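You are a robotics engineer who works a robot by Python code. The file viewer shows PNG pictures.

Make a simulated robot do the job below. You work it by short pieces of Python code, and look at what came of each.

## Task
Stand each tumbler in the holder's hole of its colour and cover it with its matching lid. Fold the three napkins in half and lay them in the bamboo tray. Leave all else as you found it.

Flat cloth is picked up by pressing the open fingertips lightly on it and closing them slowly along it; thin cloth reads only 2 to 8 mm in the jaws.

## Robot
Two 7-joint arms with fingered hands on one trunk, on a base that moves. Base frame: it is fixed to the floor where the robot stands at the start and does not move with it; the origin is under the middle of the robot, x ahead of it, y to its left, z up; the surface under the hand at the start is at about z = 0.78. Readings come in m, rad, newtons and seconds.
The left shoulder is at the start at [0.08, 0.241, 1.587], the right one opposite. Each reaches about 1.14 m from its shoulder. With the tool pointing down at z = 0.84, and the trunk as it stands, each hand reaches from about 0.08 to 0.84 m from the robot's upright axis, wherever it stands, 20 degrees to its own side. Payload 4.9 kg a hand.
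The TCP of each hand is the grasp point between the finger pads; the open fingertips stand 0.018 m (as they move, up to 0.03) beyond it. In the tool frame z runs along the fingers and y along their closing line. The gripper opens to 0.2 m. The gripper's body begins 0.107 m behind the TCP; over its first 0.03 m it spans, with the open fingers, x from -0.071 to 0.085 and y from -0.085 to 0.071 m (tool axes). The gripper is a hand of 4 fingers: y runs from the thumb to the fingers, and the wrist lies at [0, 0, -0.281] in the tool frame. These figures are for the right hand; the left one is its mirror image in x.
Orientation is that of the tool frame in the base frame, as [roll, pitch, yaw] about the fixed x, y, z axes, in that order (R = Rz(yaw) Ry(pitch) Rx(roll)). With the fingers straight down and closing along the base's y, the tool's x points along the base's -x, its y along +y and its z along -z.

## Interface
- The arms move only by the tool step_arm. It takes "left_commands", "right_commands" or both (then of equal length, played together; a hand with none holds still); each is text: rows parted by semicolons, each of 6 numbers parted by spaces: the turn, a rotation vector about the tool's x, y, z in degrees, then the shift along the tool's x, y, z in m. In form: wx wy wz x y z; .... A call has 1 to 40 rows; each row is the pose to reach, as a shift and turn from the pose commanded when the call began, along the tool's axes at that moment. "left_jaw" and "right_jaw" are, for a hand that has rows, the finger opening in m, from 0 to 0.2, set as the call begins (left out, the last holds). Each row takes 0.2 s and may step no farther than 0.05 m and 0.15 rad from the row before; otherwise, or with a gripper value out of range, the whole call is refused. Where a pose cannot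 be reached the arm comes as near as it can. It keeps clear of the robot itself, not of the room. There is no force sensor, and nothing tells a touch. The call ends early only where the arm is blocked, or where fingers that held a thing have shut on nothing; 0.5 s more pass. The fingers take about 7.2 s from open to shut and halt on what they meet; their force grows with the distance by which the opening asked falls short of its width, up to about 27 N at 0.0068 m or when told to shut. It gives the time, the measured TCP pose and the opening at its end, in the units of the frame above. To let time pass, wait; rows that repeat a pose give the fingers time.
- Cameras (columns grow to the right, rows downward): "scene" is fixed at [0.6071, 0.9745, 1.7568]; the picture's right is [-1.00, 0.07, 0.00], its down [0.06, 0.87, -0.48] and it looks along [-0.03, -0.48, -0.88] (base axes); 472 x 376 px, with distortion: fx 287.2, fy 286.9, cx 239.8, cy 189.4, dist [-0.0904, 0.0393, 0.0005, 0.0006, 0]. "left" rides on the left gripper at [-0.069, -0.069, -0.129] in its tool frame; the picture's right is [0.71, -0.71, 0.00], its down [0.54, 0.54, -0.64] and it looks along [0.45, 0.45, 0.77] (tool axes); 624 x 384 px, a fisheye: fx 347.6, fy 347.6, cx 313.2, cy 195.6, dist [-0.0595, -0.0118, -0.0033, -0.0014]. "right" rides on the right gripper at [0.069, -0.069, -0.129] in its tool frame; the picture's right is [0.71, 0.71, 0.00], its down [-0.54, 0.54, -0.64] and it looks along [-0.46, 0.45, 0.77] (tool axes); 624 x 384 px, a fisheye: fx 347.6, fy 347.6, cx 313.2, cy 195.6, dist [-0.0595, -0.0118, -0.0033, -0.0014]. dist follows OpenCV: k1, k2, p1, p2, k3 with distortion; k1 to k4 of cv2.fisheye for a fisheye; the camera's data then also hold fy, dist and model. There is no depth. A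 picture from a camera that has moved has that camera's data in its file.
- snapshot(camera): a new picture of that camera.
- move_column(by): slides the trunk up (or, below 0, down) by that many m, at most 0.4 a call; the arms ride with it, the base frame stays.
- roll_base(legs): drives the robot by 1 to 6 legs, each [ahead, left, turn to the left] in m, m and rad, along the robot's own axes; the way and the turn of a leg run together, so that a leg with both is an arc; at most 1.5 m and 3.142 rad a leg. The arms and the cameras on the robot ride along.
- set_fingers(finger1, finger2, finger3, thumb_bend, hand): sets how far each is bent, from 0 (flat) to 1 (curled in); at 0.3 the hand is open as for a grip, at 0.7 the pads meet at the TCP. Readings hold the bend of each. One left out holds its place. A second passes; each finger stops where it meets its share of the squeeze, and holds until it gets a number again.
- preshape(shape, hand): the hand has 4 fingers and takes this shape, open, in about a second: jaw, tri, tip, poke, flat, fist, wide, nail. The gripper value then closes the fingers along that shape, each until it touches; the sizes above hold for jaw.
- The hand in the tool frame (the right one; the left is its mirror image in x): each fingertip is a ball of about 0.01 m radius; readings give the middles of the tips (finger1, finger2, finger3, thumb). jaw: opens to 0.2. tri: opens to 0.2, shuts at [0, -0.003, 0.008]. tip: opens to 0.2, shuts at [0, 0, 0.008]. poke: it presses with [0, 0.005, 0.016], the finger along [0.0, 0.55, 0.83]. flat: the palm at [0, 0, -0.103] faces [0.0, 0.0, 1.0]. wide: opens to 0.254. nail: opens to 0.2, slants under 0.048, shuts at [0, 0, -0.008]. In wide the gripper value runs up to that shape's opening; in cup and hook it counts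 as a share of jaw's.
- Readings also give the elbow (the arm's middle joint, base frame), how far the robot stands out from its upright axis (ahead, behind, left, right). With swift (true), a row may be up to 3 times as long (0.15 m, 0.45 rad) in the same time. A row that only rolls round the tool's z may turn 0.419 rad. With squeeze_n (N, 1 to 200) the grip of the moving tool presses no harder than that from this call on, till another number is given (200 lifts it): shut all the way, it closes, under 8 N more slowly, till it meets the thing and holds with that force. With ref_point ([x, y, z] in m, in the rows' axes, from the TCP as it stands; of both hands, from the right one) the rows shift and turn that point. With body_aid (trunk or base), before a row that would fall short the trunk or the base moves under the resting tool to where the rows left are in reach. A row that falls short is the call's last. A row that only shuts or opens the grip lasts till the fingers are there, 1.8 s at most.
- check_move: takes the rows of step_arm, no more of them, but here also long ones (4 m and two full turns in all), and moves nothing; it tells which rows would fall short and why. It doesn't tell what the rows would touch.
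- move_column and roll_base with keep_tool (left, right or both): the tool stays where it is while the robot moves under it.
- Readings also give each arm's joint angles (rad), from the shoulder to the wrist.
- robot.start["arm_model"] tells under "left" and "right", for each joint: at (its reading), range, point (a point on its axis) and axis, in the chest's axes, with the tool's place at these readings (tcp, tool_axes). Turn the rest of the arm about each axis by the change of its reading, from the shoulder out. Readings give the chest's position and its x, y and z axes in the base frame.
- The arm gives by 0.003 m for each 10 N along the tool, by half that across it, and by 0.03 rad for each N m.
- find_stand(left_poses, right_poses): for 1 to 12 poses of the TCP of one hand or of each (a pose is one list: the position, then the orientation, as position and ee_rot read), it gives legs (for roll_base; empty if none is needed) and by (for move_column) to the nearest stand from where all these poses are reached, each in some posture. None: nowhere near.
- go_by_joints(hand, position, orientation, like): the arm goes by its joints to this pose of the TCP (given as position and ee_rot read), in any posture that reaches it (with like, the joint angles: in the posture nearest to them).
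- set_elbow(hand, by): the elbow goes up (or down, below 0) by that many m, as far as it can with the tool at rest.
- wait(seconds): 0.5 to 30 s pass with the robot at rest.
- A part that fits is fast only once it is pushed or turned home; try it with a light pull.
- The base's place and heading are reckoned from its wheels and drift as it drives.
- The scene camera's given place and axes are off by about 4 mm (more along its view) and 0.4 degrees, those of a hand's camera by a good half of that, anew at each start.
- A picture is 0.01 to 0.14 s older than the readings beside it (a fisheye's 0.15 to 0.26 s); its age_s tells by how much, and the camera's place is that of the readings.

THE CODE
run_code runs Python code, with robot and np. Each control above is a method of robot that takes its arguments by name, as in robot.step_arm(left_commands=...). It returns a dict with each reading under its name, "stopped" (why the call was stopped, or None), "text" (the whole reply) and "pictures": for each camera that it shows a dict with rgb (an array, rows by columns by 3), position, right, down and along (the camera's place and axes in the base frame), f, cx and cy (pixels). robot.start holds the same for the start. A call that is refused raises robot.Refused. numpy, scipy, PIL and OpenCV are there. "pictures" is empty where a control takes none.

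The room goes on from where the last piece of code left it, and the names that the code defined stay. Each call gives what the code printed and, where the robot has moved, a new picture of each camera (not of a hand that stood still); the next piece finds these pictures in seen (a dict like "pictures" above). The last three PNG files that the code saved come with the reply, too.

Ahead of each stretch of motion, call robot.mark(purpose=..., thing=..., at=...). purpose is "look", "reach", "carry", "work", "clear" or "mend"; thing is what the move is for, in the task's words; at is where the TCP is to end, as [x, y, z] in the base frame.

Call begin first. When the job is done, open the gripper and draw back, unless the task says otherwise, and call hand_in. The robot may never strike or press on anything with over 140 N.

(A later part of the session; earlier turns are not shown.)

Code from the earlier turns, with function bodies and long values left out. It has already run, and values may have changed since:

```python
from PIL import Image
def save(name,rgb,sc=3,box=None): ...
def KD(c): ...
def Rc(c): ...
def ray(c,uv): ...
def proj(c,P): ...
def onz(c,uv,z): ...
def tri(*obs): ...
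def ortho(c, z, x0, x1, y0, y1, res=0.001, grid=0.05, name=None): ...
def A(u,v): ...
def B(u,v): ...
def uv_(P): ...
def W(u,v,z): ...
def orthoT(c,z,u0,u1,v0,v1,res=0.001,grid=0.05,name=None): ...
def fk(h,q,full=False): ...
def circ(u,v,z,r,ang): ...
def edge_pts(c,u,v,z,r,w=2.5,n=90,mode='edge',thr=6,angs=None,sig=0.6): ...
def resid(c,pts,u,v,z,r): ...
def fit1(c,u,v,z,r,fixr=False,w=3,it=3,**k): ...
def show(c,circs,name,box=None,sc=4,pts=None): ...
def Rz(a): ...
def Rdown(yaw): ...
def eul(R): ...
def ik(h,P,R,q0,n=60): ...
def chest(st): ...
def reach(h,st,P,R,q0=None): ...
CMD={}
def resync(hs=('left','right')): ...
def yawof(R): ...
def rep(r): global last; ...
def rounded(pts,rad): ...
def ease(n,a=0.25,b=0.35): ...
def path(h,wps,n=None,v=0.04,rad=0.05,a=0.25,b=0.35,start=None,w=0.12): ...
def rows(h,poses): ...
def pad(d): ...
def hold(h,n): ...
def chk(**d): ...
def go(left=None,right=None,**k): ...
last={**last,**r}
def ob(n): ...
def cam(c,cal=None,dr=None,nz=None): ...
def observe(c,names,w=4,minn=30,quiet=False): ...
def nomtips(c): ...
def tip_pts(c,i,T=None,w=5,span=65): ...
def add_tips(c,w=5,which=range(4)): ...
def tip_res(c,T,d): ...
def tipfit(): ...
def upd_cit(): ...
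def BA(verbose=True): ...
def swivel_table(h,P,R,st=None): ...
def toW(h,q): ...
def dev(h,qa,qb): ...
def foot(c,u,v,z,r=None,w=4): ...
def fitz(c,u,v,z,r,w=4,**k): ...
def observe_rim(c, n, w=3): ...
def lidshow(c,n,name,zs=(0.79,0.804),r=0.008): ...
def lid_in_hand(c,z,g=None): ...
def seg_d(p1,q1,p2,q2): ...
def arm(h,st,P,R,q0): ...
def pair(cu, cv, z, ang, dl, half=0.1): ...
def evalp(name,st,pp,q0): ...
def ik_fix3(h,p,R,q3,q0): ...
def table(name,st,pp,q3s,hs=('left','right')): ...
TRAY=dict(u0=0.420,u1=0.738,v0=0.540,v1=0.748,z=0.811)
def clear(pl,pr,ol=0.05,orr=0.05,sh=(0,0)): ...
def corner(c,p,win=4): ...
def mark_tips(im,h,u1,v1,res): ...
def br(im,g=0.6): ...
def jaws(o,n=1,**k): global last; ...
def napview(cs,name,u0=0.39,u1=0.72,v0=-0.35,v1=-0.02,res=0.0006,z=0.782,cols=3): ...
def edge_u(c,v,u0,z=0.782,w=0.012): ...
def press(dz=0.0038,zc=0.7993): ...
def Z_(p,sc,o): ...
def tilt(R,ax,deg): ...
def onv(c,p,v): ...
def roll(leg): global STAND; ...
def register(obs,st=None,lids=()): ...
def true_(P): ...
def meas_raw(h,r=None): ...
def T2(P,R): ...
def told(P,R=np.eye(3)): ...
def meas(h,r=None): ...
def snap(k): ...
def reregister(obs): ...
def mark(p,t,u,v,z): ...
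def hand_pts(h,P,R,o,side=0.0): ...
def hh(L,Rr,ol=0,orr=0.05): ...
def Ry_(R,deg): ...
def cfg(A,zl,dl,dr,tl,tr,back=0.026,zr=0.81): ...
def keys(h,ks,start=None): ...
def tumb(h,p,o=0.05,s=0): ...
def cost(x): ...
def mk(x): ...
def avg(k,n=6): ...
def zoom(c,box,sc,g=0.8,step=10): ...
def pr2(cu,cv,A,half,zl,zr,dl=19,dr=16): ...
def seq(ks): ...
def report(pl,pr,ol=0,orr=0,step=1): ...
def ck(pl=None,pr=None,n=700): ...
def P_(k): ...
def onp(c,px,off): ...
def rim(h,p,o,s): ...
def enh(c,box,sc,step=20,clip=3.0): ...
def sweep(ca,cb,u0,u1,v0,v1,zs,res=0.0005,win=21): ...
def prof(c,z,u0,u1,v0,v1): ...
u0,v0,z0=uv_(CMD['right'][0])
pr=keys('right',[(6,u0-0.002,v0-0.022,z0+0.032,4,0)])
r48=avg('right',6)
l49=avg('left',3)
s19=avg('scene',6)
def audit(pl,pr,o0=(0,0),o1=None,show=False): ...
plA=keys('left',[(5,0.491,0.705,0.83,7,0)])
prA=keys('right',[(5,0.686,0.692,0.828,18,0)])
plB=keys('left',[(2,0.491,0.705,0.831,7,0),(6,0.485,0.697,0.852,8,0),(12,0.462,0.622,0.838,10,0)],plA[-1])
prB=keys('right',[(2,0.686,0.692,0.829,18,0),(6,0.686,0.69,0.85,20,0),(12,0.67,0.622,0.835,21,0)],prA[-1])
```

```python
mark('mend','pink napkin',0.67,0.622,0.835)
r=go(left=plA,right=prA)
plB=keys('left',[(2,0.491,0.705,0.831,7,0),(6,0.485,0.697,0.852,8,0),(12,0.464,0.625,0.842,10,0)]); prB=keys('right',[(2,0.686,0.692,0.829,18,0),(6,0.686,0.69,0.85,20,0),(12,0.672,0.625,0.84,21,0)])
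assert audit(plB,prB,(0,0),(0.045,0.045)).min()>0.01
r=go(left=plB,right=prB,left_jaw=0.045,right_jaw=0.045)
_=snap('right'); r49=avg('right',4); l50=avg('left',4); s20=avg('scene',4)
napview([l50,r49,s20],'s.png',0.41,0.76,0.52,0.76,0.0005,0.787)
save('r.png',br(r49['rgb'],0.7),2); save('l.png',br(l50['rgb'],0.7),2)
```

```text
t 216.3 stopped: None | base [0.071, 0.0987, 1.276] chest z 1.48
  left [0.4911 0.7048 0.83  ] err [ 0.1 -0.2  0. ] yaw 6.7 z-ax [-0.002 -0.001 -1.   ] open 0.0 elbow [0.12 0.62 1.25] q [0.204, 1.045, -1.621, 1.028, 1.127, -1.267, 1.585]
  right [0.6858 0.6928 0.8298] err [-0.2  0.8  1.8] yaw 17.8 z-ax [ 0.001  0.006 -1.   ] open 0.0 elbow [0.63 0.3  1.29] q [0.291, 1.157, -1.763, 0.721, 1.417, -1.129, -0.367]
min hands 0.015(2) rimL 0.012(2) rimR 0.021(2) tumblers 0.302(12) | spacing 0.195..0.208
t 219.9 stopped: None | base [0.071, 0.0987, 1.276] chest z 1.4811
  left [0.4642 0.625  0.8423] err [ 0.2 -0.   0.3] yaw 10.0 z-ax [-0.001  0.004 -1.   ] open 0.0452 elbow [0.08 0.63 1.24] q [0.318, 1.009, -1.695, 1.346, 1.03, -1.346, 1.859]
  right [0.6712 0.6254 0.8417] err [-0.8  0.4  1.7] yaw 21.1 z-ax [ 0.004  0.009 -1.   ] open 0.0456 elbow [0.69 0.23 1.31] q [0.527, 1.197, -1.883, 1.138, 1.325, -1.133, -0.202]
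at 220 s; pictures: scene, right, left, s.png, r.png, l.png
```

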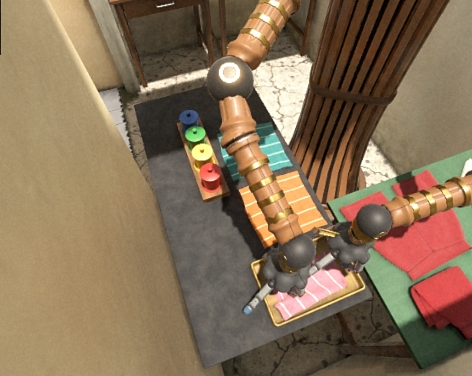

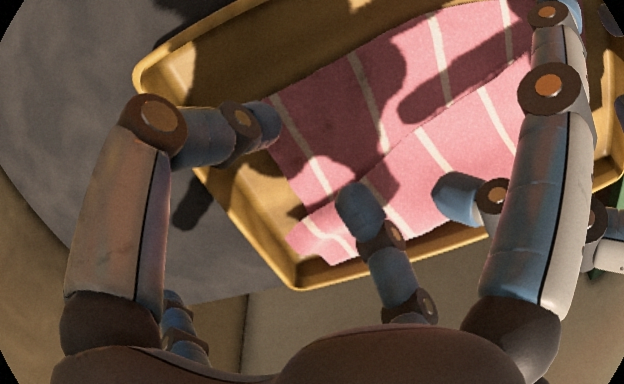

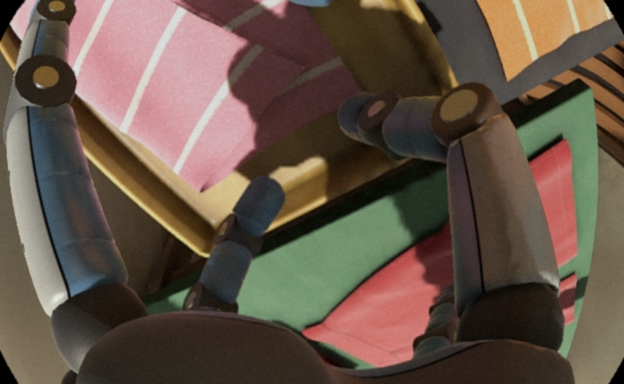

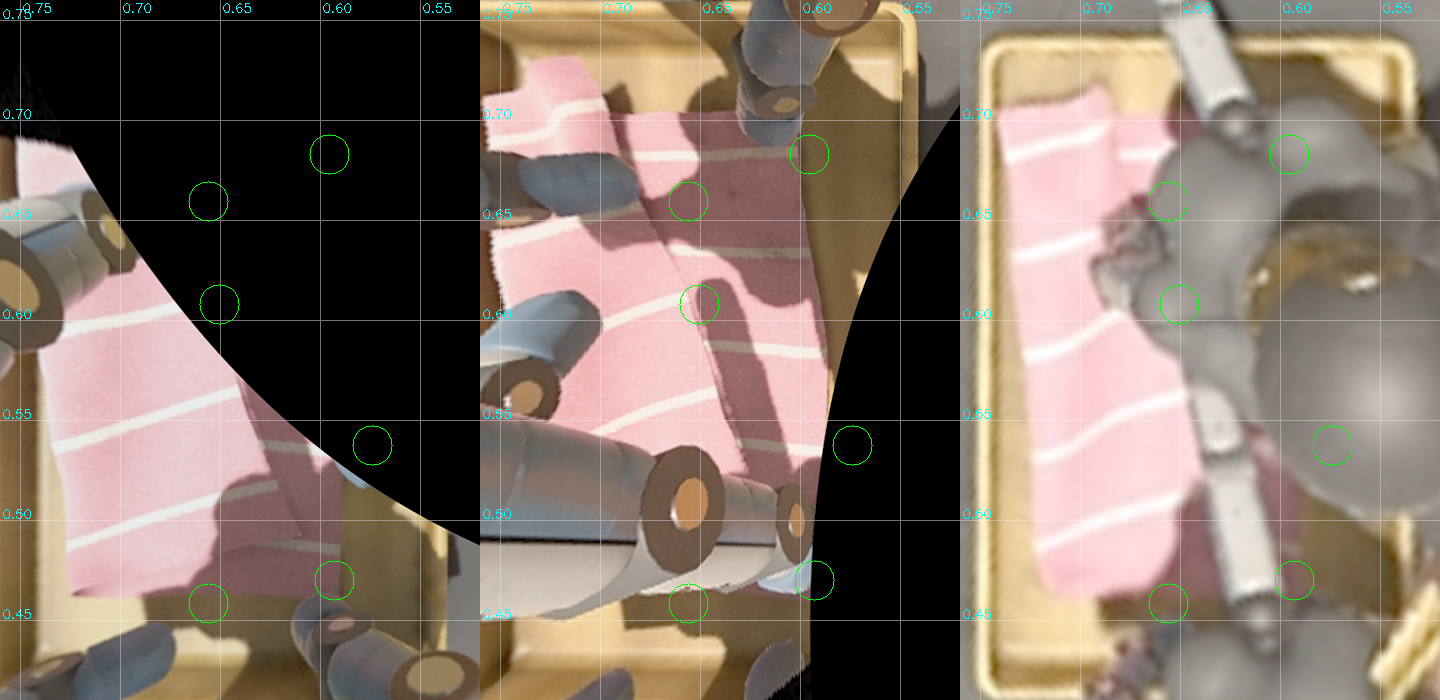

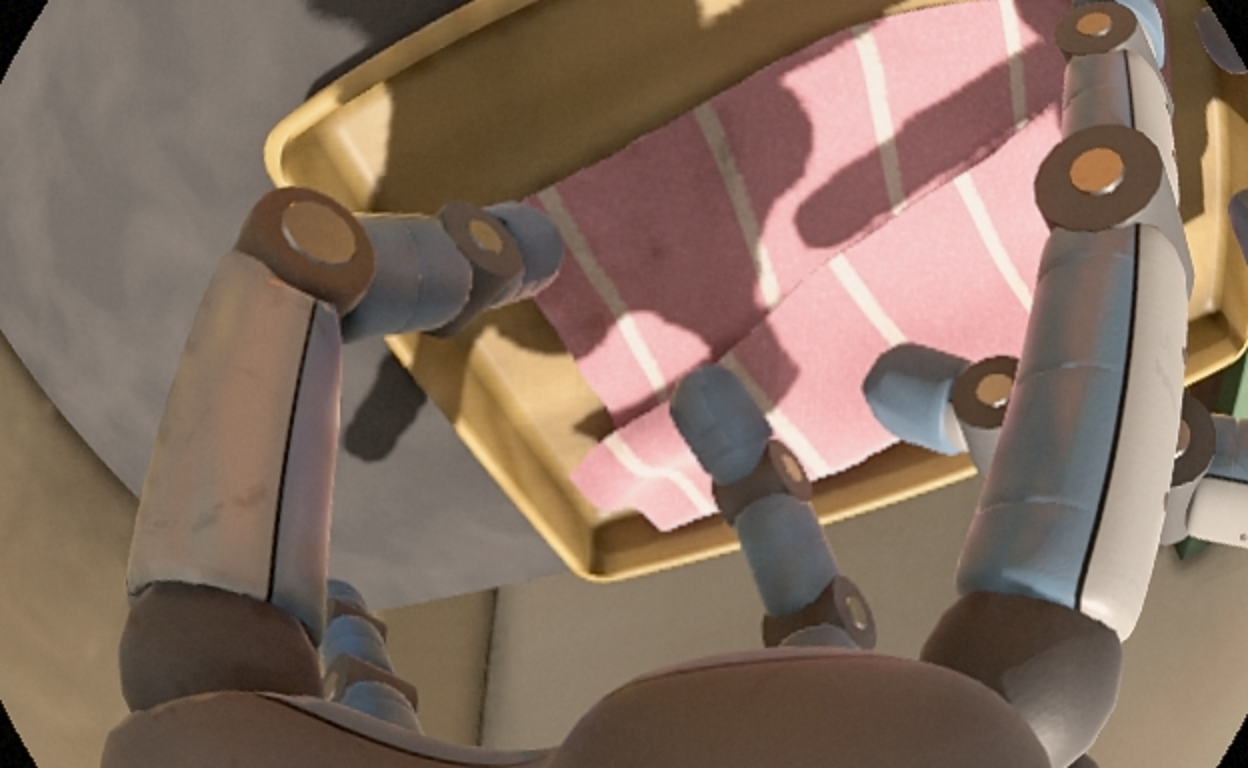

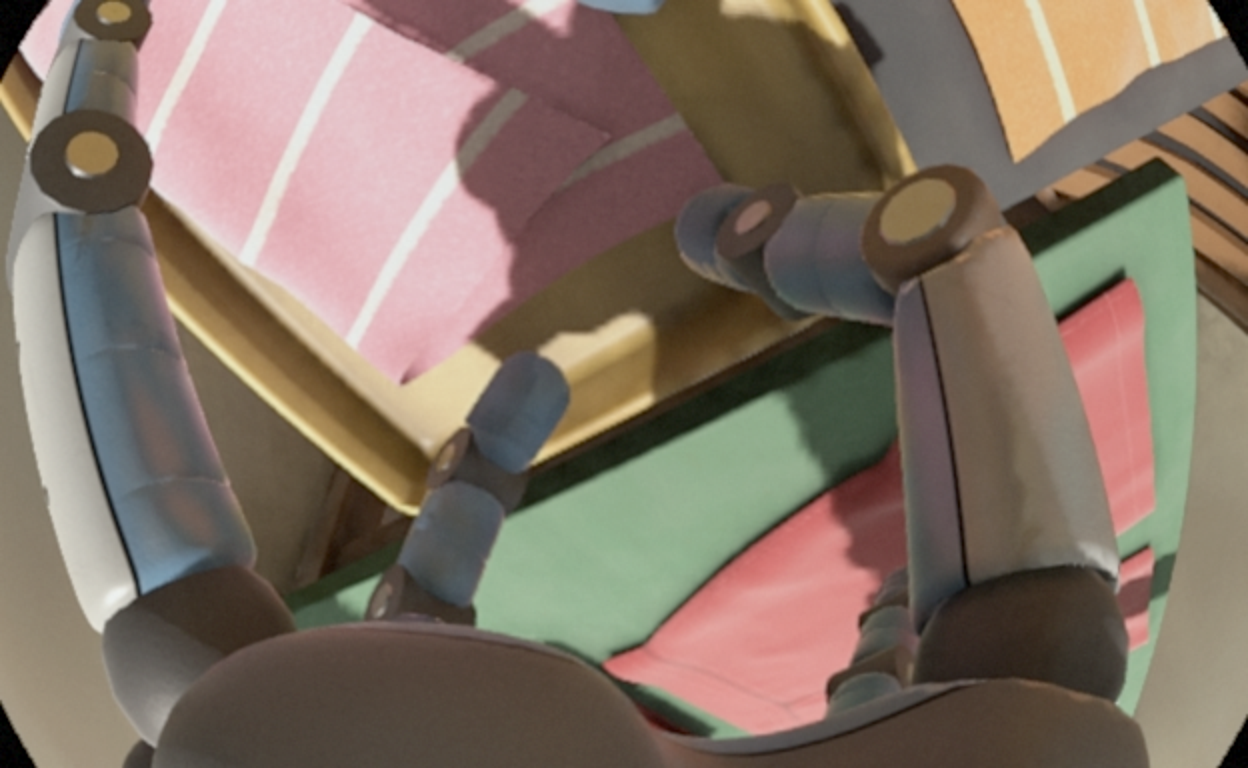

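```python
pl=keys('left',[(3,0.477,0.612,0.82,10,0),(7,0.4785,0.6095,0.8036,10,0)]); pr=keys('right',[(3,0.6765,0.6215,0.818,22,0),(7,0.677,0.6205,0.8016,22,0)])
assert audit(pl,pr,(0.045,0.045),(0.038,0.04),True).min()>0.003
mark('reach','pink napkin corners',0.677,0.6205,0.804)
r=go(left=pl,right=pr,left_jaw=0.038,right_jaw=0.04)
print(last['left_fingertips'],last['left_bend'],last['right_fingertips'],last['right_bend'])
_=snap('right'); r50=avg('right',3); l51=avg('left',3)
def two(l,r,name='h.png',g=0.65,box=(170,20,490,270),sc=2.2):
    Image.fromarray(np.hstack([np.array(Image.fromarray(br(c['rgb'],g)).crop(box).resize((int((box[2]-box[0])*sc),int((box[3]-box[1])*sc)),Image.BICUBIC)) for c in(l,r)])).save(name)
two(l51,r50); napview([l51,r50],'s.png',0.41,0.76,0.52,0.76,0.0005,0.787,2)
```

```text
[[0.025 0.027 0.031 0.3   0.206]
 [0.021 0.025 0.022 0.296 0.202]
 [0.018 0.017 0.014 0.293 0.2  ]
 [0.017 0.013 0.01  0.292 0.199]
 [0.017 0.009 0.007 0.292 0.199]
 [0.016 0.006 0.005 0.291 0.199]
 [0.016 0.005 0.004 0.291 0.199]]
min hands 0.016(7) rimL 0.005(7) rimR 0.004(7) tumblers 0.291(7) | spacing 0.199..0.206
t 221.7 stopped: None | base [0.071, 0.0987, 1.276] chest z 1.4801
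  left [0.4787 0.6093 0.8052] err [ 0.2 -0.2  1.6] yaw 9.9 z-ax [-0.001  0.004 -1.   ] open 0.0384 elbow [0.1  0.61 1.23] q [0.248, 0.976, -1.7, 1.246, 1.019, -1.285, 1.854]
  right [0.6774 0.6208 0.8051] err [0.4 0.3 3.5] yaw 22.0 z-ax [ 0.003  0.007 -1.   ] open 0.0405 elbow [0.68 0.23 1.28] q [0.503, 1.143, -1.878, 1.04, 1.316, -1.098, -0.278]
[[-0.1448, -0.0003, -0.0123], [0.0001, 0.0283, 0.0079], [0.1459, 0.0003, -0.013], [-0.0001, -0.0288, 0.0076]] [0.0, 0.63, 0.0, 0.62] [[0.1457, 0.0007, -0.0128], [0.0003, 0.0282, 0.008], [-0.1456, -0.0001, -0.013], [0.0001, -0.0307, 0.0079]] [0.0, 0.62, 0.0, 0.62]
at 223 s; pictures: scene, right, left, h.png, s.png
```

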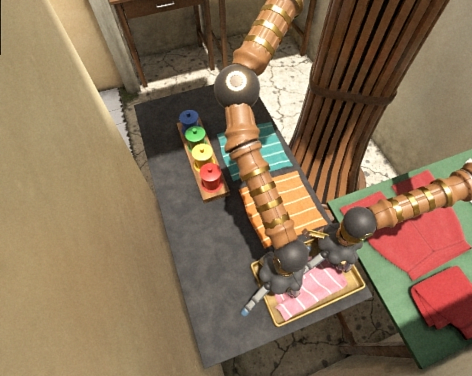

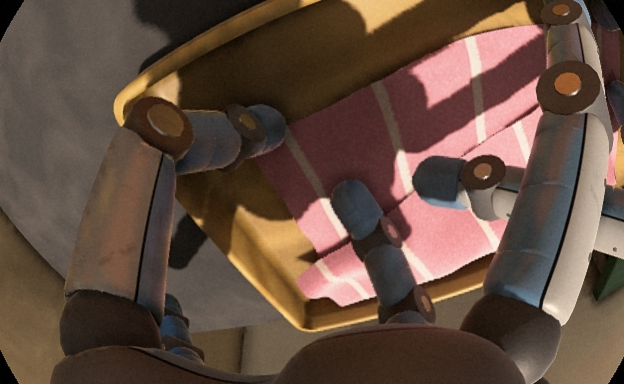

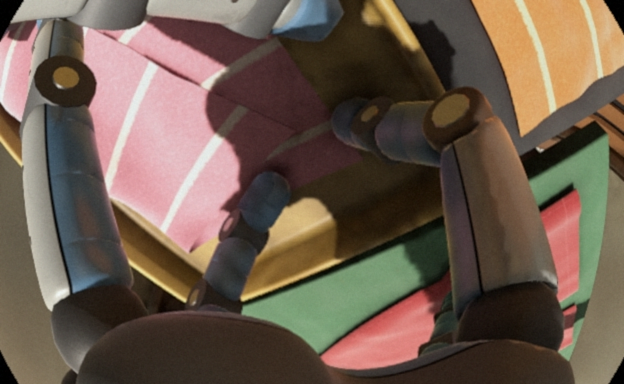

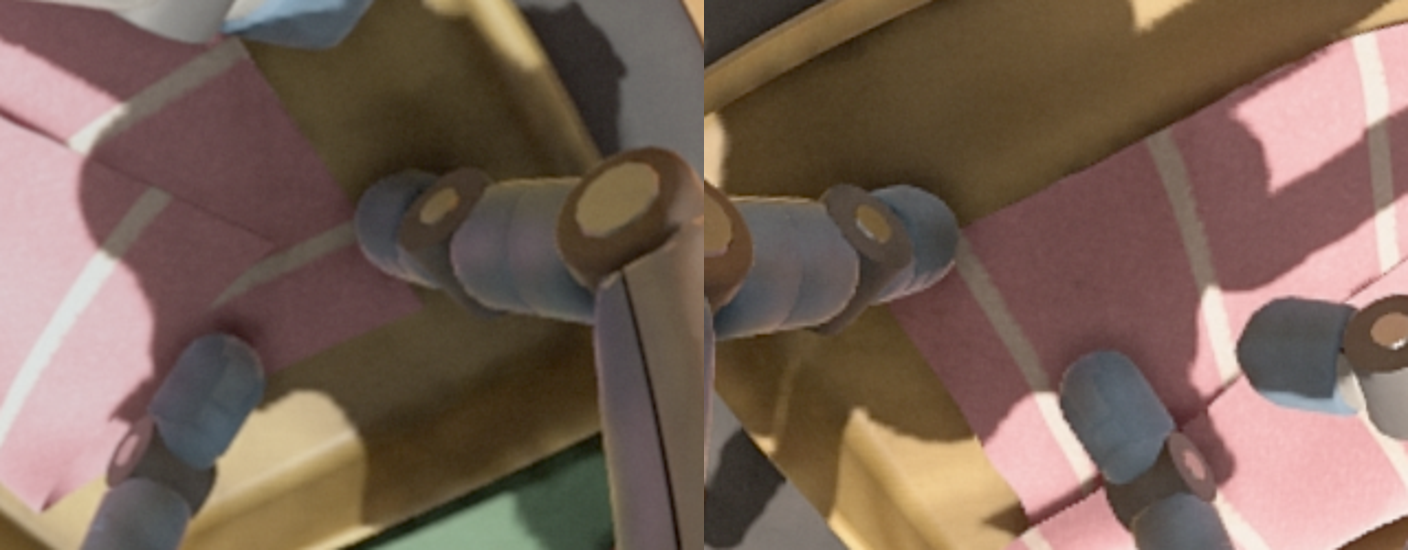

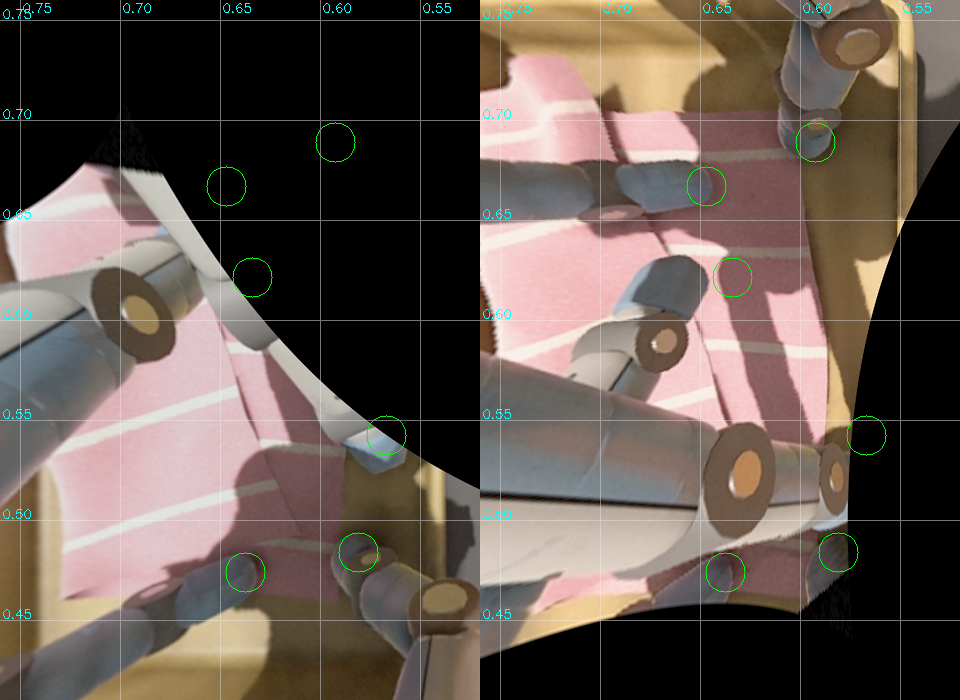

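```python
pl=keys('left',[(1,0.4785,0.6098,0.8047,10,0),(7,0.478,0.6145,0.8049,10,0),(9,0.478,0.6145,0.8056,10,0)]); pr=keys('right',[(1,0.677,0.6208,0.8029,22,0),(7,0.6752,0.6255,0.8031,22,0),(9,0.6752,0.6255,0.8038,22,0)])
r=go(left=pl,right=pr,left_jaw=0.0,right_jaw=0.0,squeeze_n=8)
print(last['left_fingertips'],last['left_bend'],last['right_fingertips'],last['right_bend'])
_=snap('right'); r51=avg('right',3); l52=avg('left',3)
two(l52,r51); napview([l52,r51],'s.png',0.41,0.76,0.52,0.76,0.0005,0.787,2)
```

```text
t 228.3 stopped: None | base [0.071, 0.0987, 1.276] chest z 1.4807
  left [0.4781 0.6145 0.8088] err [0.1 0.  3.2] yaw 9.9 z-ax [-0.001  0.006 -1.   ] open 0.0 elbow [0.1  0.61 1.23] q [0.25, 0.979, -1.695, 1.243, 1.021, -1.288, 1.843]
  right [0.6747 0.626  0.8074] err [-0.5  0.5  3.6] yaw 22.0 z-ax [-0.     0.009 -1.   ] open 0.0 elbow [0.67 0.24 1.29] q [0.485, 1.152, -1.888, 1.028, 1.339, -1.087, -0.278]
[[-0.1346, -0.0007, -0.0037], [-0.001, 0.0087, 0.0116], [0.1357, -0.0003, -0.0044], [-0.0003, -0.0072, 0.0112]] [0.12, 0.68, 0.12, 0.7] [[0.1372, 0.0004, -0.0054], [-0.0007, 0.0103, 0.0103], [-0.1365, -0.0001, -0.0058], [-0.0001, -0.0076, 0.0104]] [0.12, 0.69, 0.12, 0.7]
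at 228 s; pictures: scene, right, left, h.png, s.png
```

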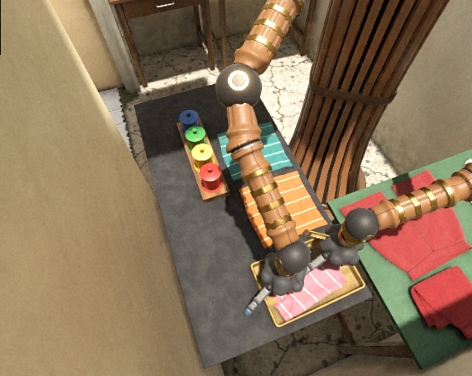

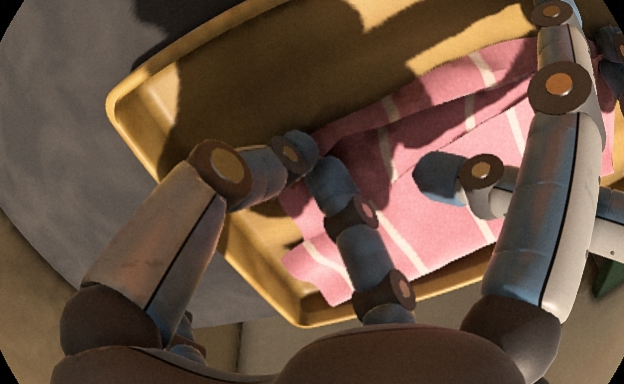

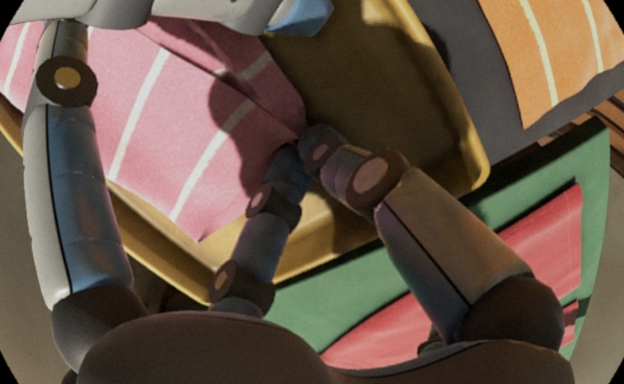

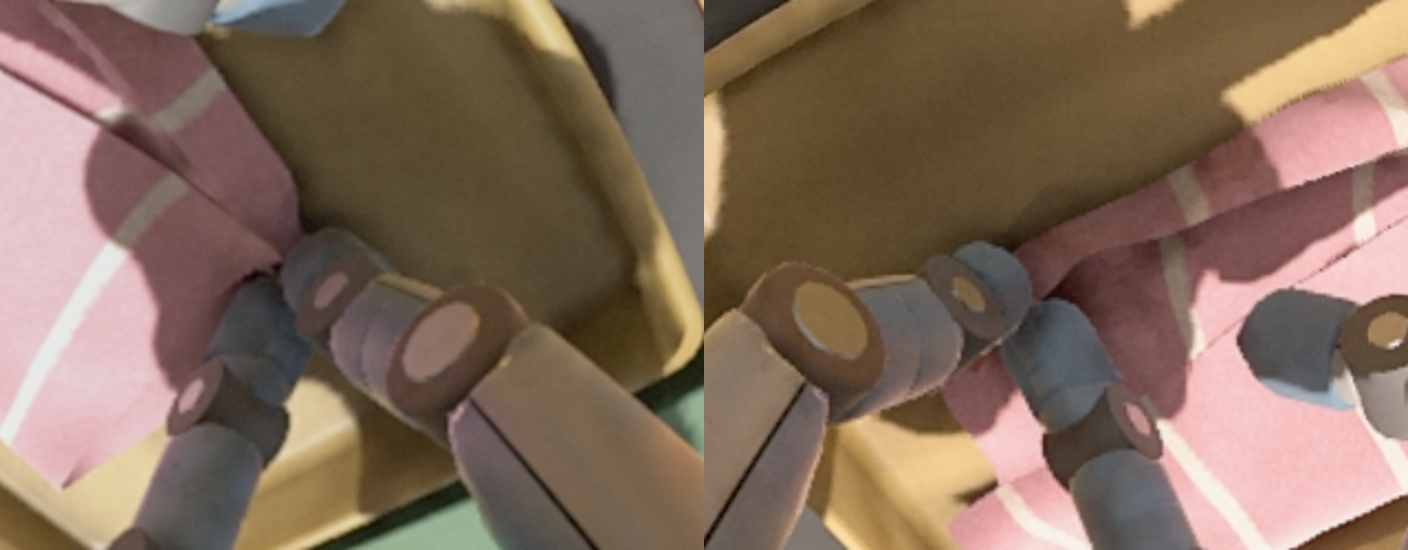

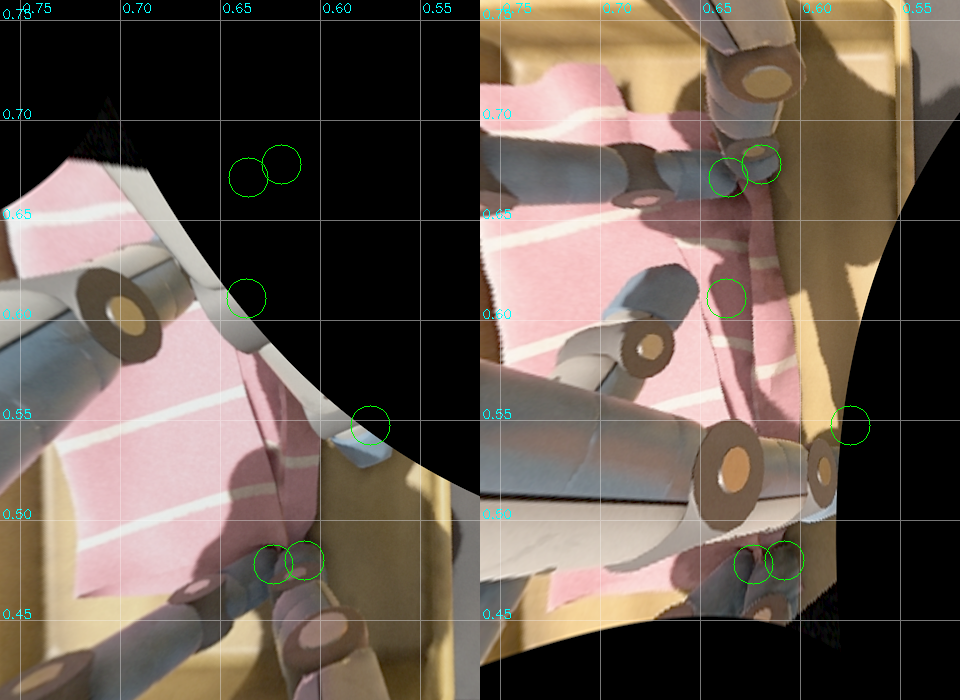

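```python
l52=avg('left',8); r51=avg('right',6)
Image.fromarray(np.hstack([enh(l52,(230,70,370,220),5,clip=3),enh(r51,(250,100,390,250),5,clip=3)])).save('h.png')
```

```text
at 228 s; pictures: h.png
```

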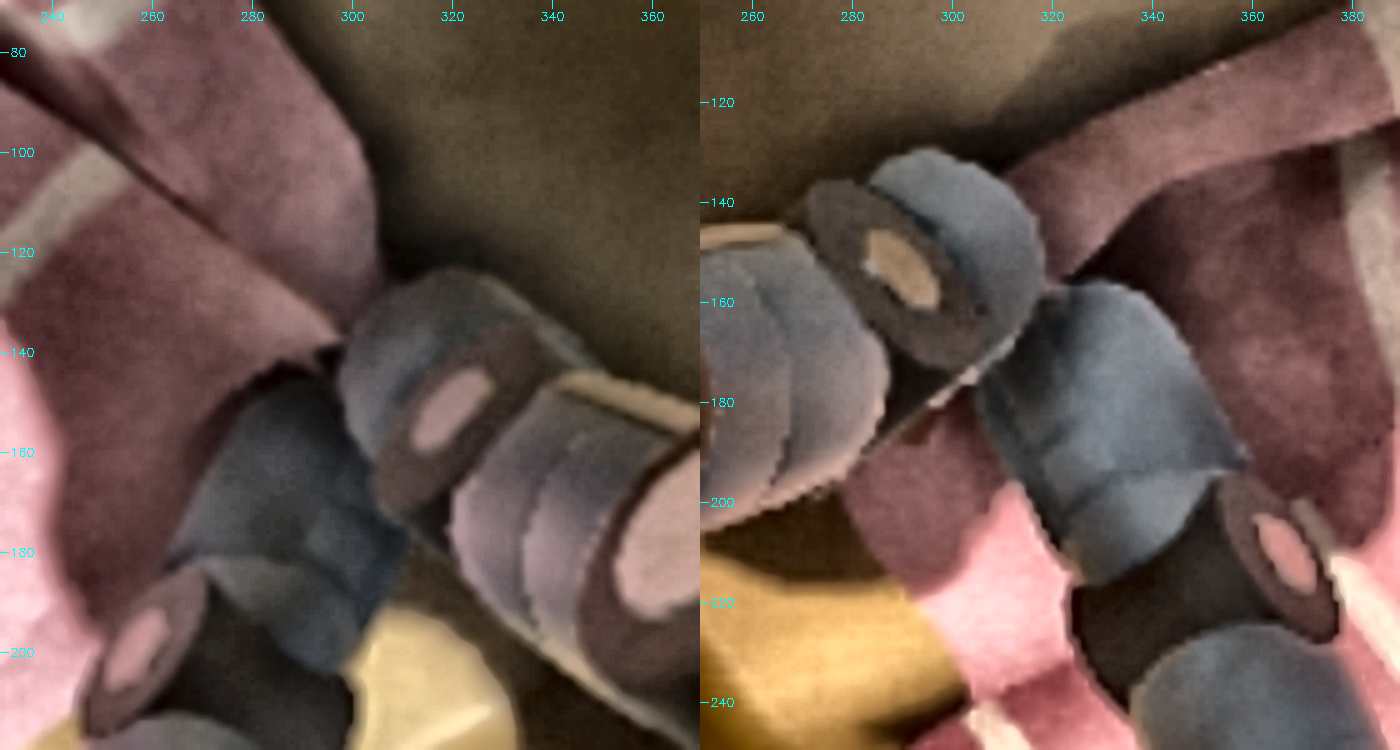

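```python
pl=keys('left',[(3,0.479,0.616,0.822,10,0),(9,0.482,0.63,0.89,10,0)]); pr=keys('right',[(3,0.675,0.626,0.82,22,0),(9,0.677,0.635,0.886,22,0)])
assert audit(pl,pr)[0]>0.01
mark('mend','pink napkin',0.68,0.56,1.05)
r=go(left=pl,right=pr)
print(last['left_fingertips'],last['left_bend'],last['right_fingertips'],last['right_bend'])
_=snap('right'); r52=avg('right',3); l53=avg('left',3); s21=avg('scene',3)
two(l53,r52,box=(100,0,520,290),sc=1.7); save('s.png',s21['rgb'],6,(210,190,400,350))
```

```text
min hands 0.014(1) rimL 0.024(1) rimR 0.011(1) tumblers 0.297(1) | spacing 0.195..0.197
t 230.6 stopped: None | base [0.071, 0.0987, 1.276] chest z 1.4816
  left [0.4815 0.63   0.8903] err [-0.5 -0.   0.3] yaw 9.9 z-ax [-0.001  0.004 -1.   ] open 0.0 elbow [0.09 0.64 1.26] q [0.298, 1.059, -1.646, 1.374, 1.072, -1.408, 1.871]
  right [0.6764 0.635  0.8884] err [-0.6 -0.   2.4] yaw 22.0 z-ax [ 0.     0.007 -1.   ] open 0.0 elbow [0.7  0.23 1.33] q [0.538, 1.257, -1.859, 1.187, 1.363, -1.185, -0.209]
[[-0.1398, 0.0005, -0.0077], [-0.0003, 0.0091, 0.0098], [0.1418, -0.0003, -0.0106], [0.0005, -0.007, 0.0095]] [0.0, 0.69, 0.0, 0.7] [[0.1158, -0.0003, 0.006], [-0.0001, 0.0109, 0.0102], [-0.1158, 0.0004, 0.0062], [-0.0001, -0.0076, 0.0104]] [0.26, 0.69, 0.26, 0.7]
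at 231 s; pictures: scene, right, left, h.png, s.png
```

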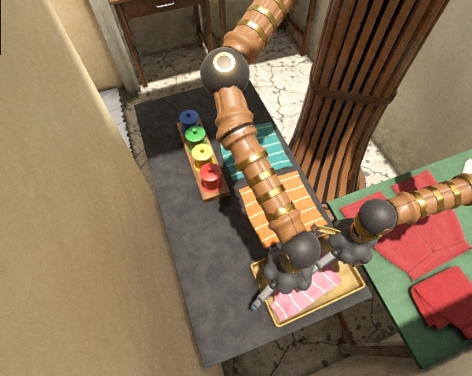

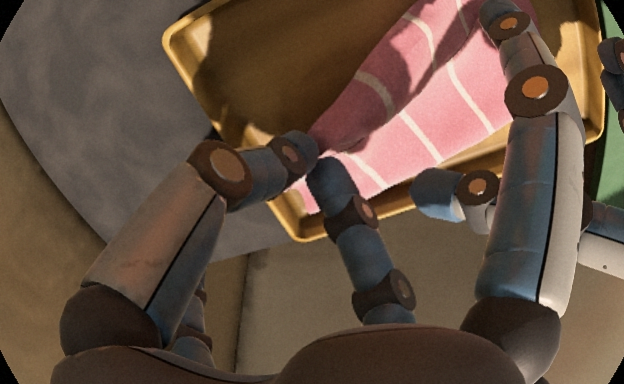

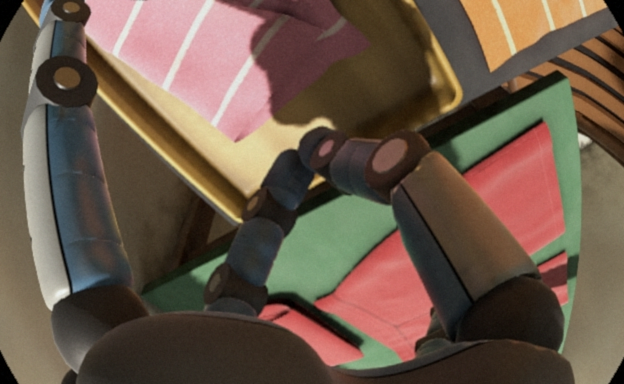

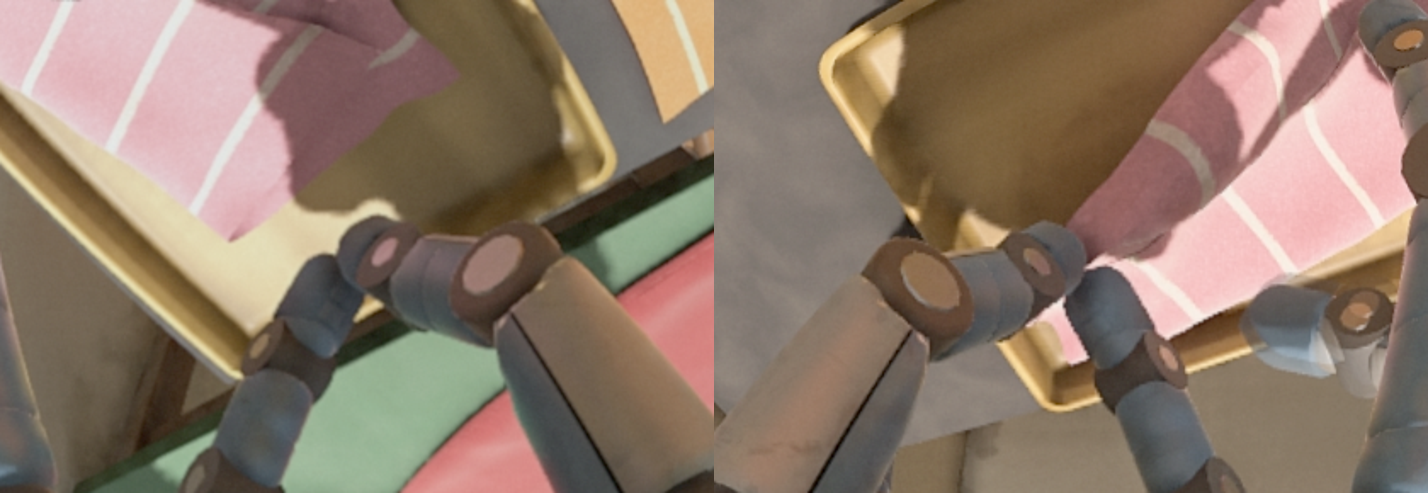

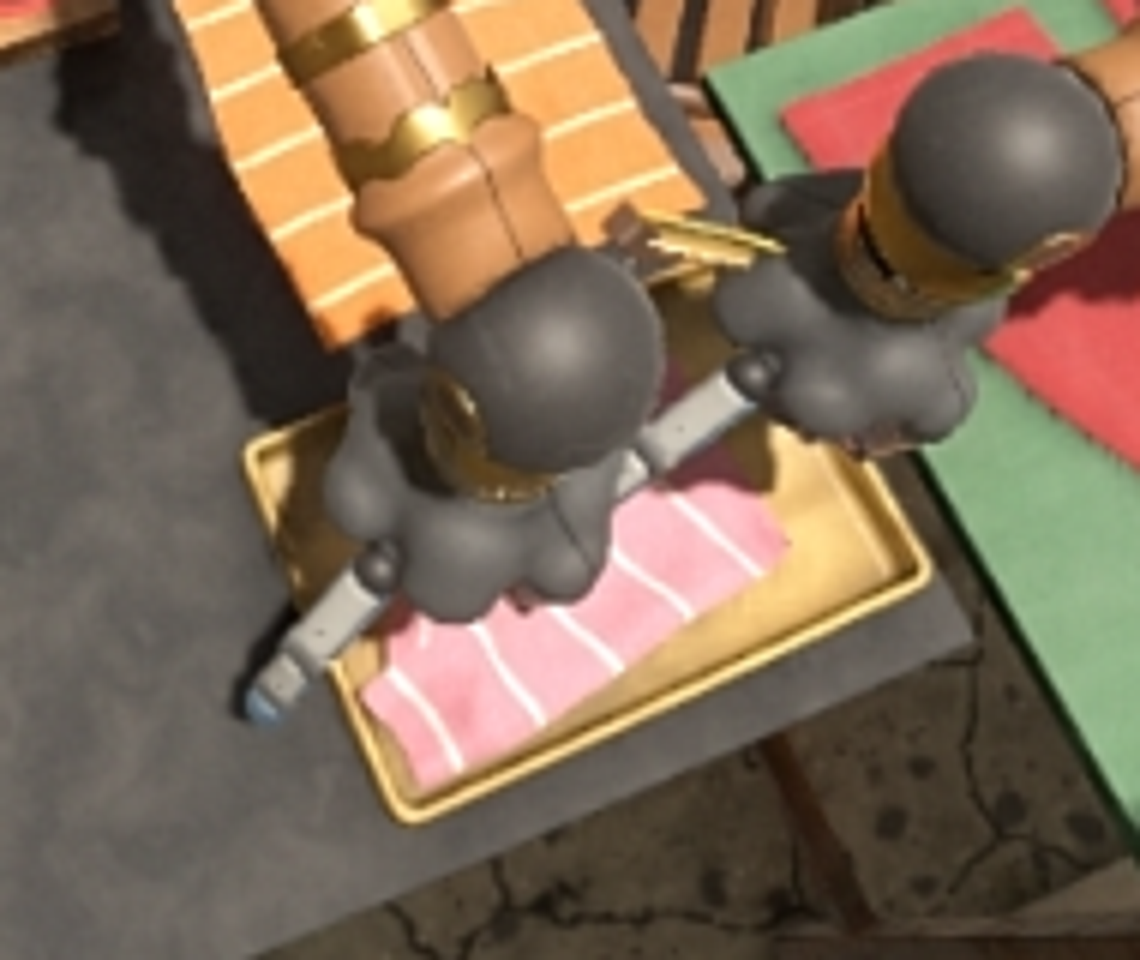

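```python
l53=avg('left',8); r52=avg('right',6); s21=avg('scene',6)
napview([l53,r52,s21],'s.png',0.41,0.76,0.52,0.76,0.0005,0.788)
Image.fromarray(enh(l53,(180,0,420,160),6,clip=3)).save('l.png'); Image.fromarray(enh(r52,(280,0,580,230),4,clip=2)).save('r.png')
```

```text
at 231 s; pictures: s.png, l.png, r.png
```

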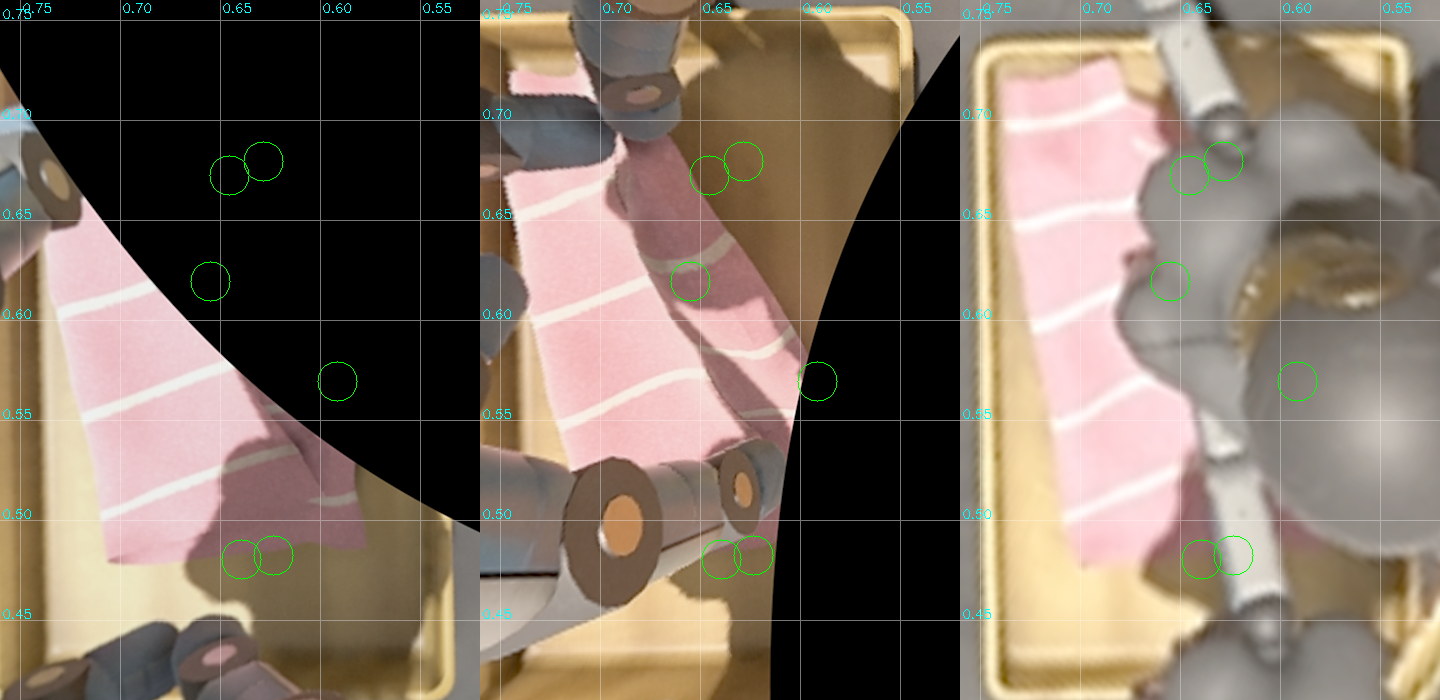

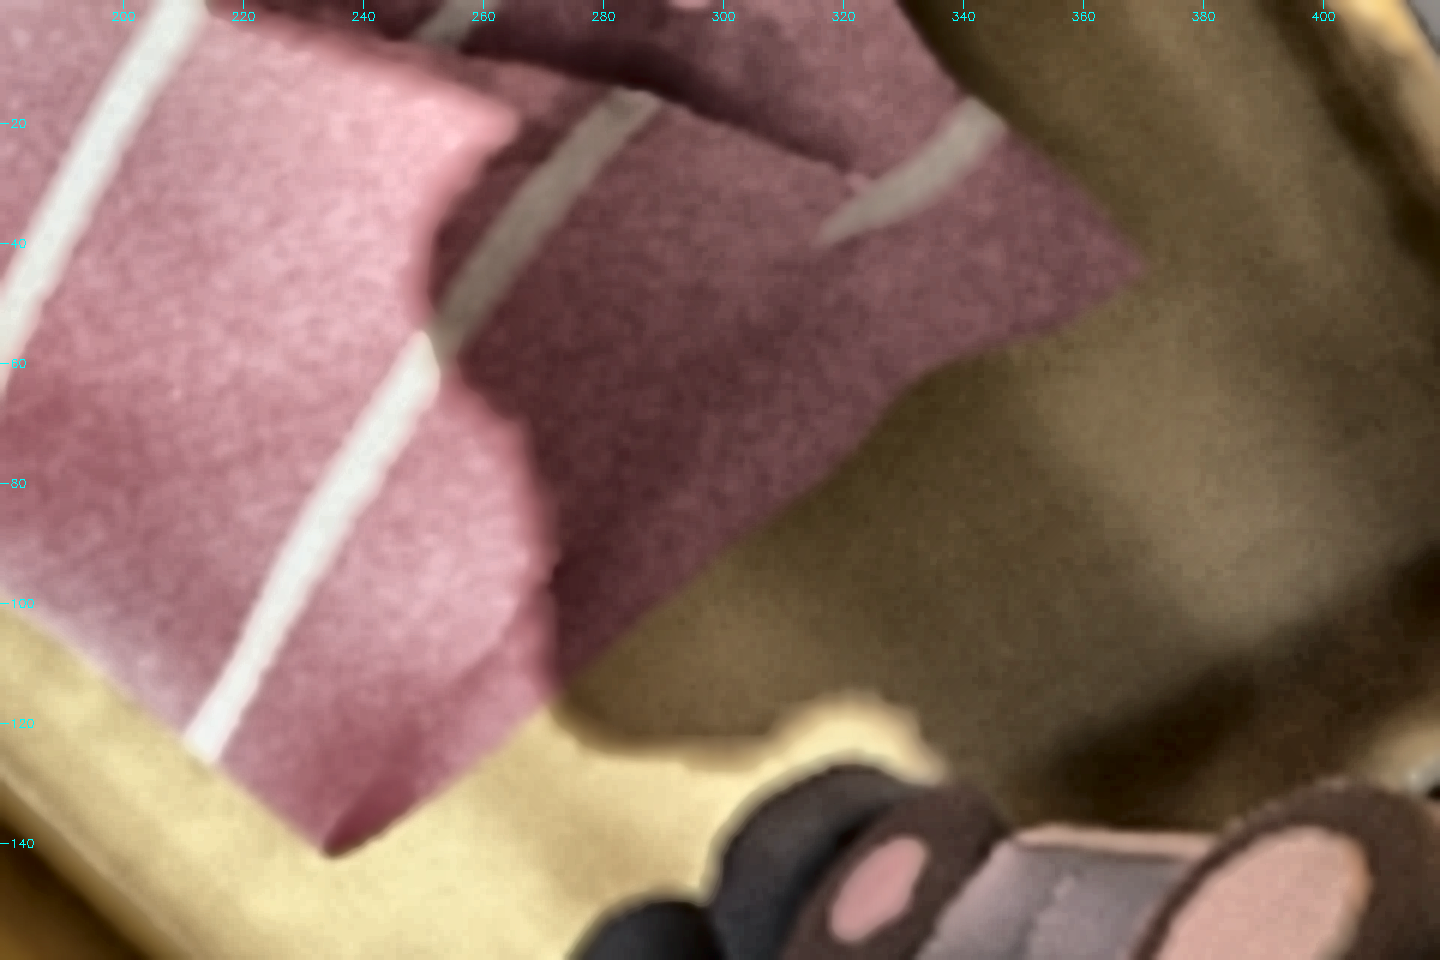

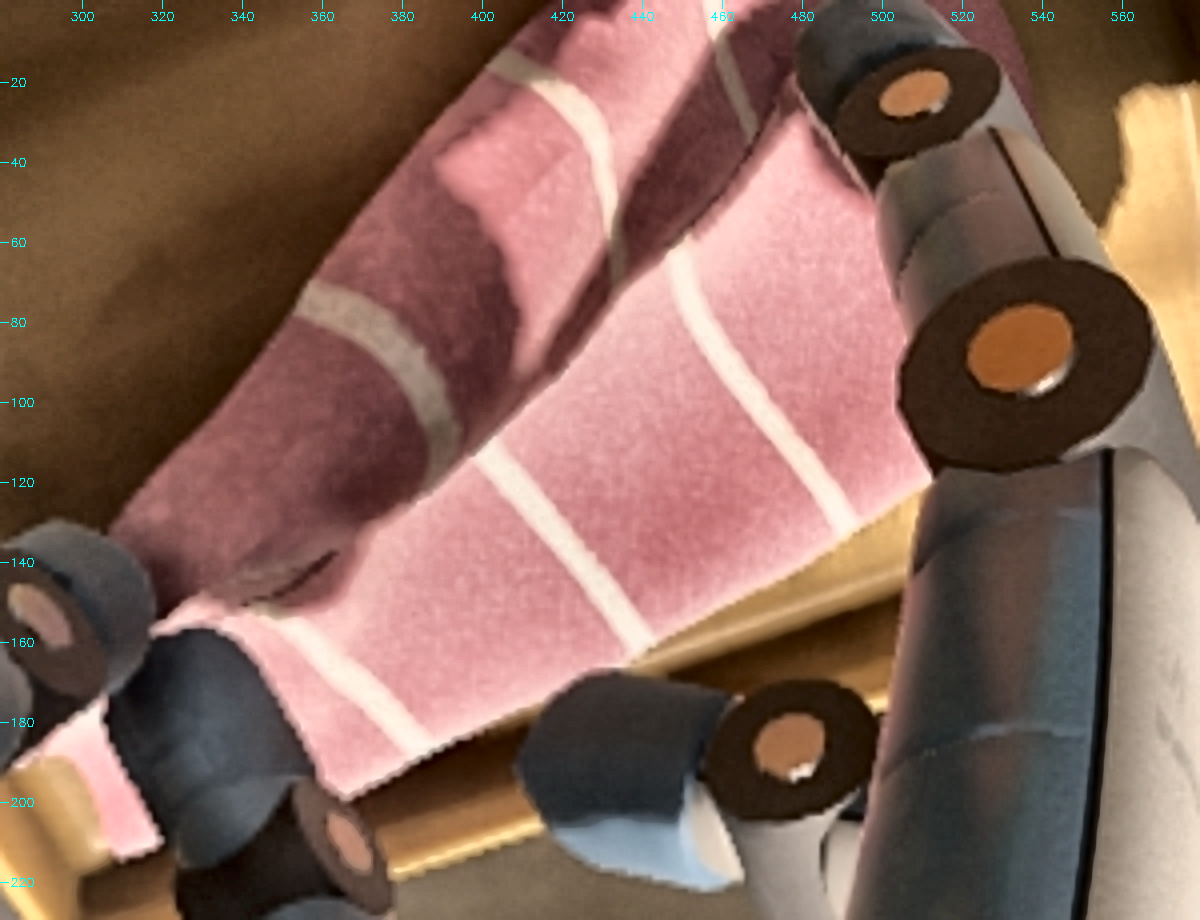

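```python
pl=keys('left',[(8,0.41,0.63,0.895,12,0)])
pr=keys('right',[(4,0.688,0.607,0.855,18,0),(9,0.698,0.591,0.8135,10,0)])
audit(pl,pr,show=True); ck(pl,pr)
prB=keys('right',[(2,0.698,0.592,0.816,10,0),(5,0.698,0.605,0.84,8,0),(11,0.695,0.685,0.845,5,0)],pr[-1])
audit([pl[-1]],prB,(0,0),(0,0.04),True)
```

```text
[[0.02  0.075 0.064 0.316 0.2  ]
 [0.029 0.071 0.054 0.306 0.211]
 [0.039 0.067 0.042 0.295 0.228]
 [0.054 0.064 0.031 0.287 0.246]
 [0.06  0.063 0.023 0.282 0.264]
 [0.065 0.064 0.014 0.278 0.28 ]
 [0.07  0.064 0.009 0.275 0.293]
 [0.072 0.065 0.009 0.273 0.3  ]
 [0.073 0.065 0.009 0.272 0.302]]
min hands 0.020(1) rimL 0.063(5) rimR 0.009(8) tumblers 0.272(9) | spacing 0.200..0.302
check: every row is in reach
[[0.072 0.065 0.006 0.273 0.302]
 [0.071 0.065 0.006 0.272 0.301]
 [0.067 0.065 0.01  0.273 0.299]
 [0.06  0.065 0.018 0.277 0.296]
 [0.053 0.065 0.024 0.281 0.294]
 [0.043 0.065 0.03  0.29  0.293]
 [0.027 0.065 0.031 0.306 0.292]
 [0.011 0.065 0.032 0.324 0.292]
 [0.002 0.065 0.034 0.341 0.293]
 [0.002 0.065 0.031 0.354 0.294]
 [0.004 0.065 0.027 0.359 0.295]]
min hands 0.002(9) rimL 0.065(1) rimR 0.006(2) tumblers 0.272(2) | spacing 0.292..0.302
at 231 s; pictures: scene
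```

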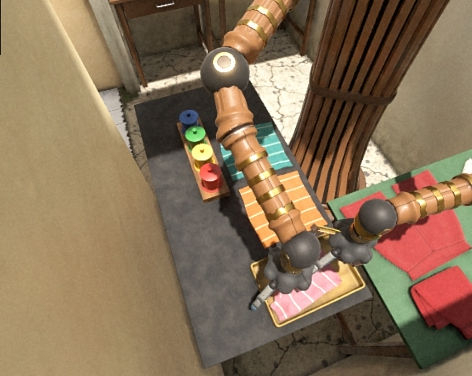

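```python
pl=keys('left',[(9,0.375,0.63,0.895,12,0)])
assert audit(pl,pr).min()>0.005
mark('mend','pink napkin',0.698,0.591,0.8135)
r=go(left=pl,right=pr,left_jaw=0.02)
print(last['left_fingertips'],last['left_bend'],last['right_fingertips'],last['right_bend'])
_=snap('right'); r53=avg('right',4); l54=avg('left',3); s22=avg('scene',4)
napview([l54,r53,s22],'s.png',0.41,0.76,0.52,0.76,0.0005,0.788); save('r.png',br(r53['rgb'],0.7),2)
```

```text
min hands 0.020(1) rimL 0.062(4) rimR 0.009(8) tumblers 0.272(9) | spacing 0.200..0.335
t 233.5 stopped: None | base [0.071, 0.0987, 1.276] chest z 1.4804
  left [0.3748 0.6298 0.8949] err [-0.2 -0.2 -0.1] yaw 12.0 z-ax [ 0.004 -0.001 -1.   ] open 0.0203 elbow [-0.02  0.66  1.25] q [0.585, 1.047, -1.772, 1.674, 1.021, -1.445, 1.946]
  right [0.6979 0.591  0.8152] err [-0.1 -0.   1.7] yaw 10.2 z-ax [ 0.004  0.001 -1.   ] open 0.0 elbow [0.7  0.2  1.29] q [0.593, 1.166, -1.908, 1.136, 1.306, -1.108, -0.063]
[[-0.1466, 0.0004, -0.0129], [-0.0004, 0.02, 0.0079], [0.1435, 0.0, -0.011], [0.0002, -0.02, 0.0091]] [0.0, 0.66, 0.0, 0.66] [[0.1158, -0.0003, 0.006], [-0.0001, 0.0109, 0.0102], [-0.1158, 0.0004, 0.0062], [-0.0001, -0.0076, 0.0104]] [0.26, 0.69, 0.26, 0.7]
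at 234 s; pictures: scene, right, left, s.png, r.png
```

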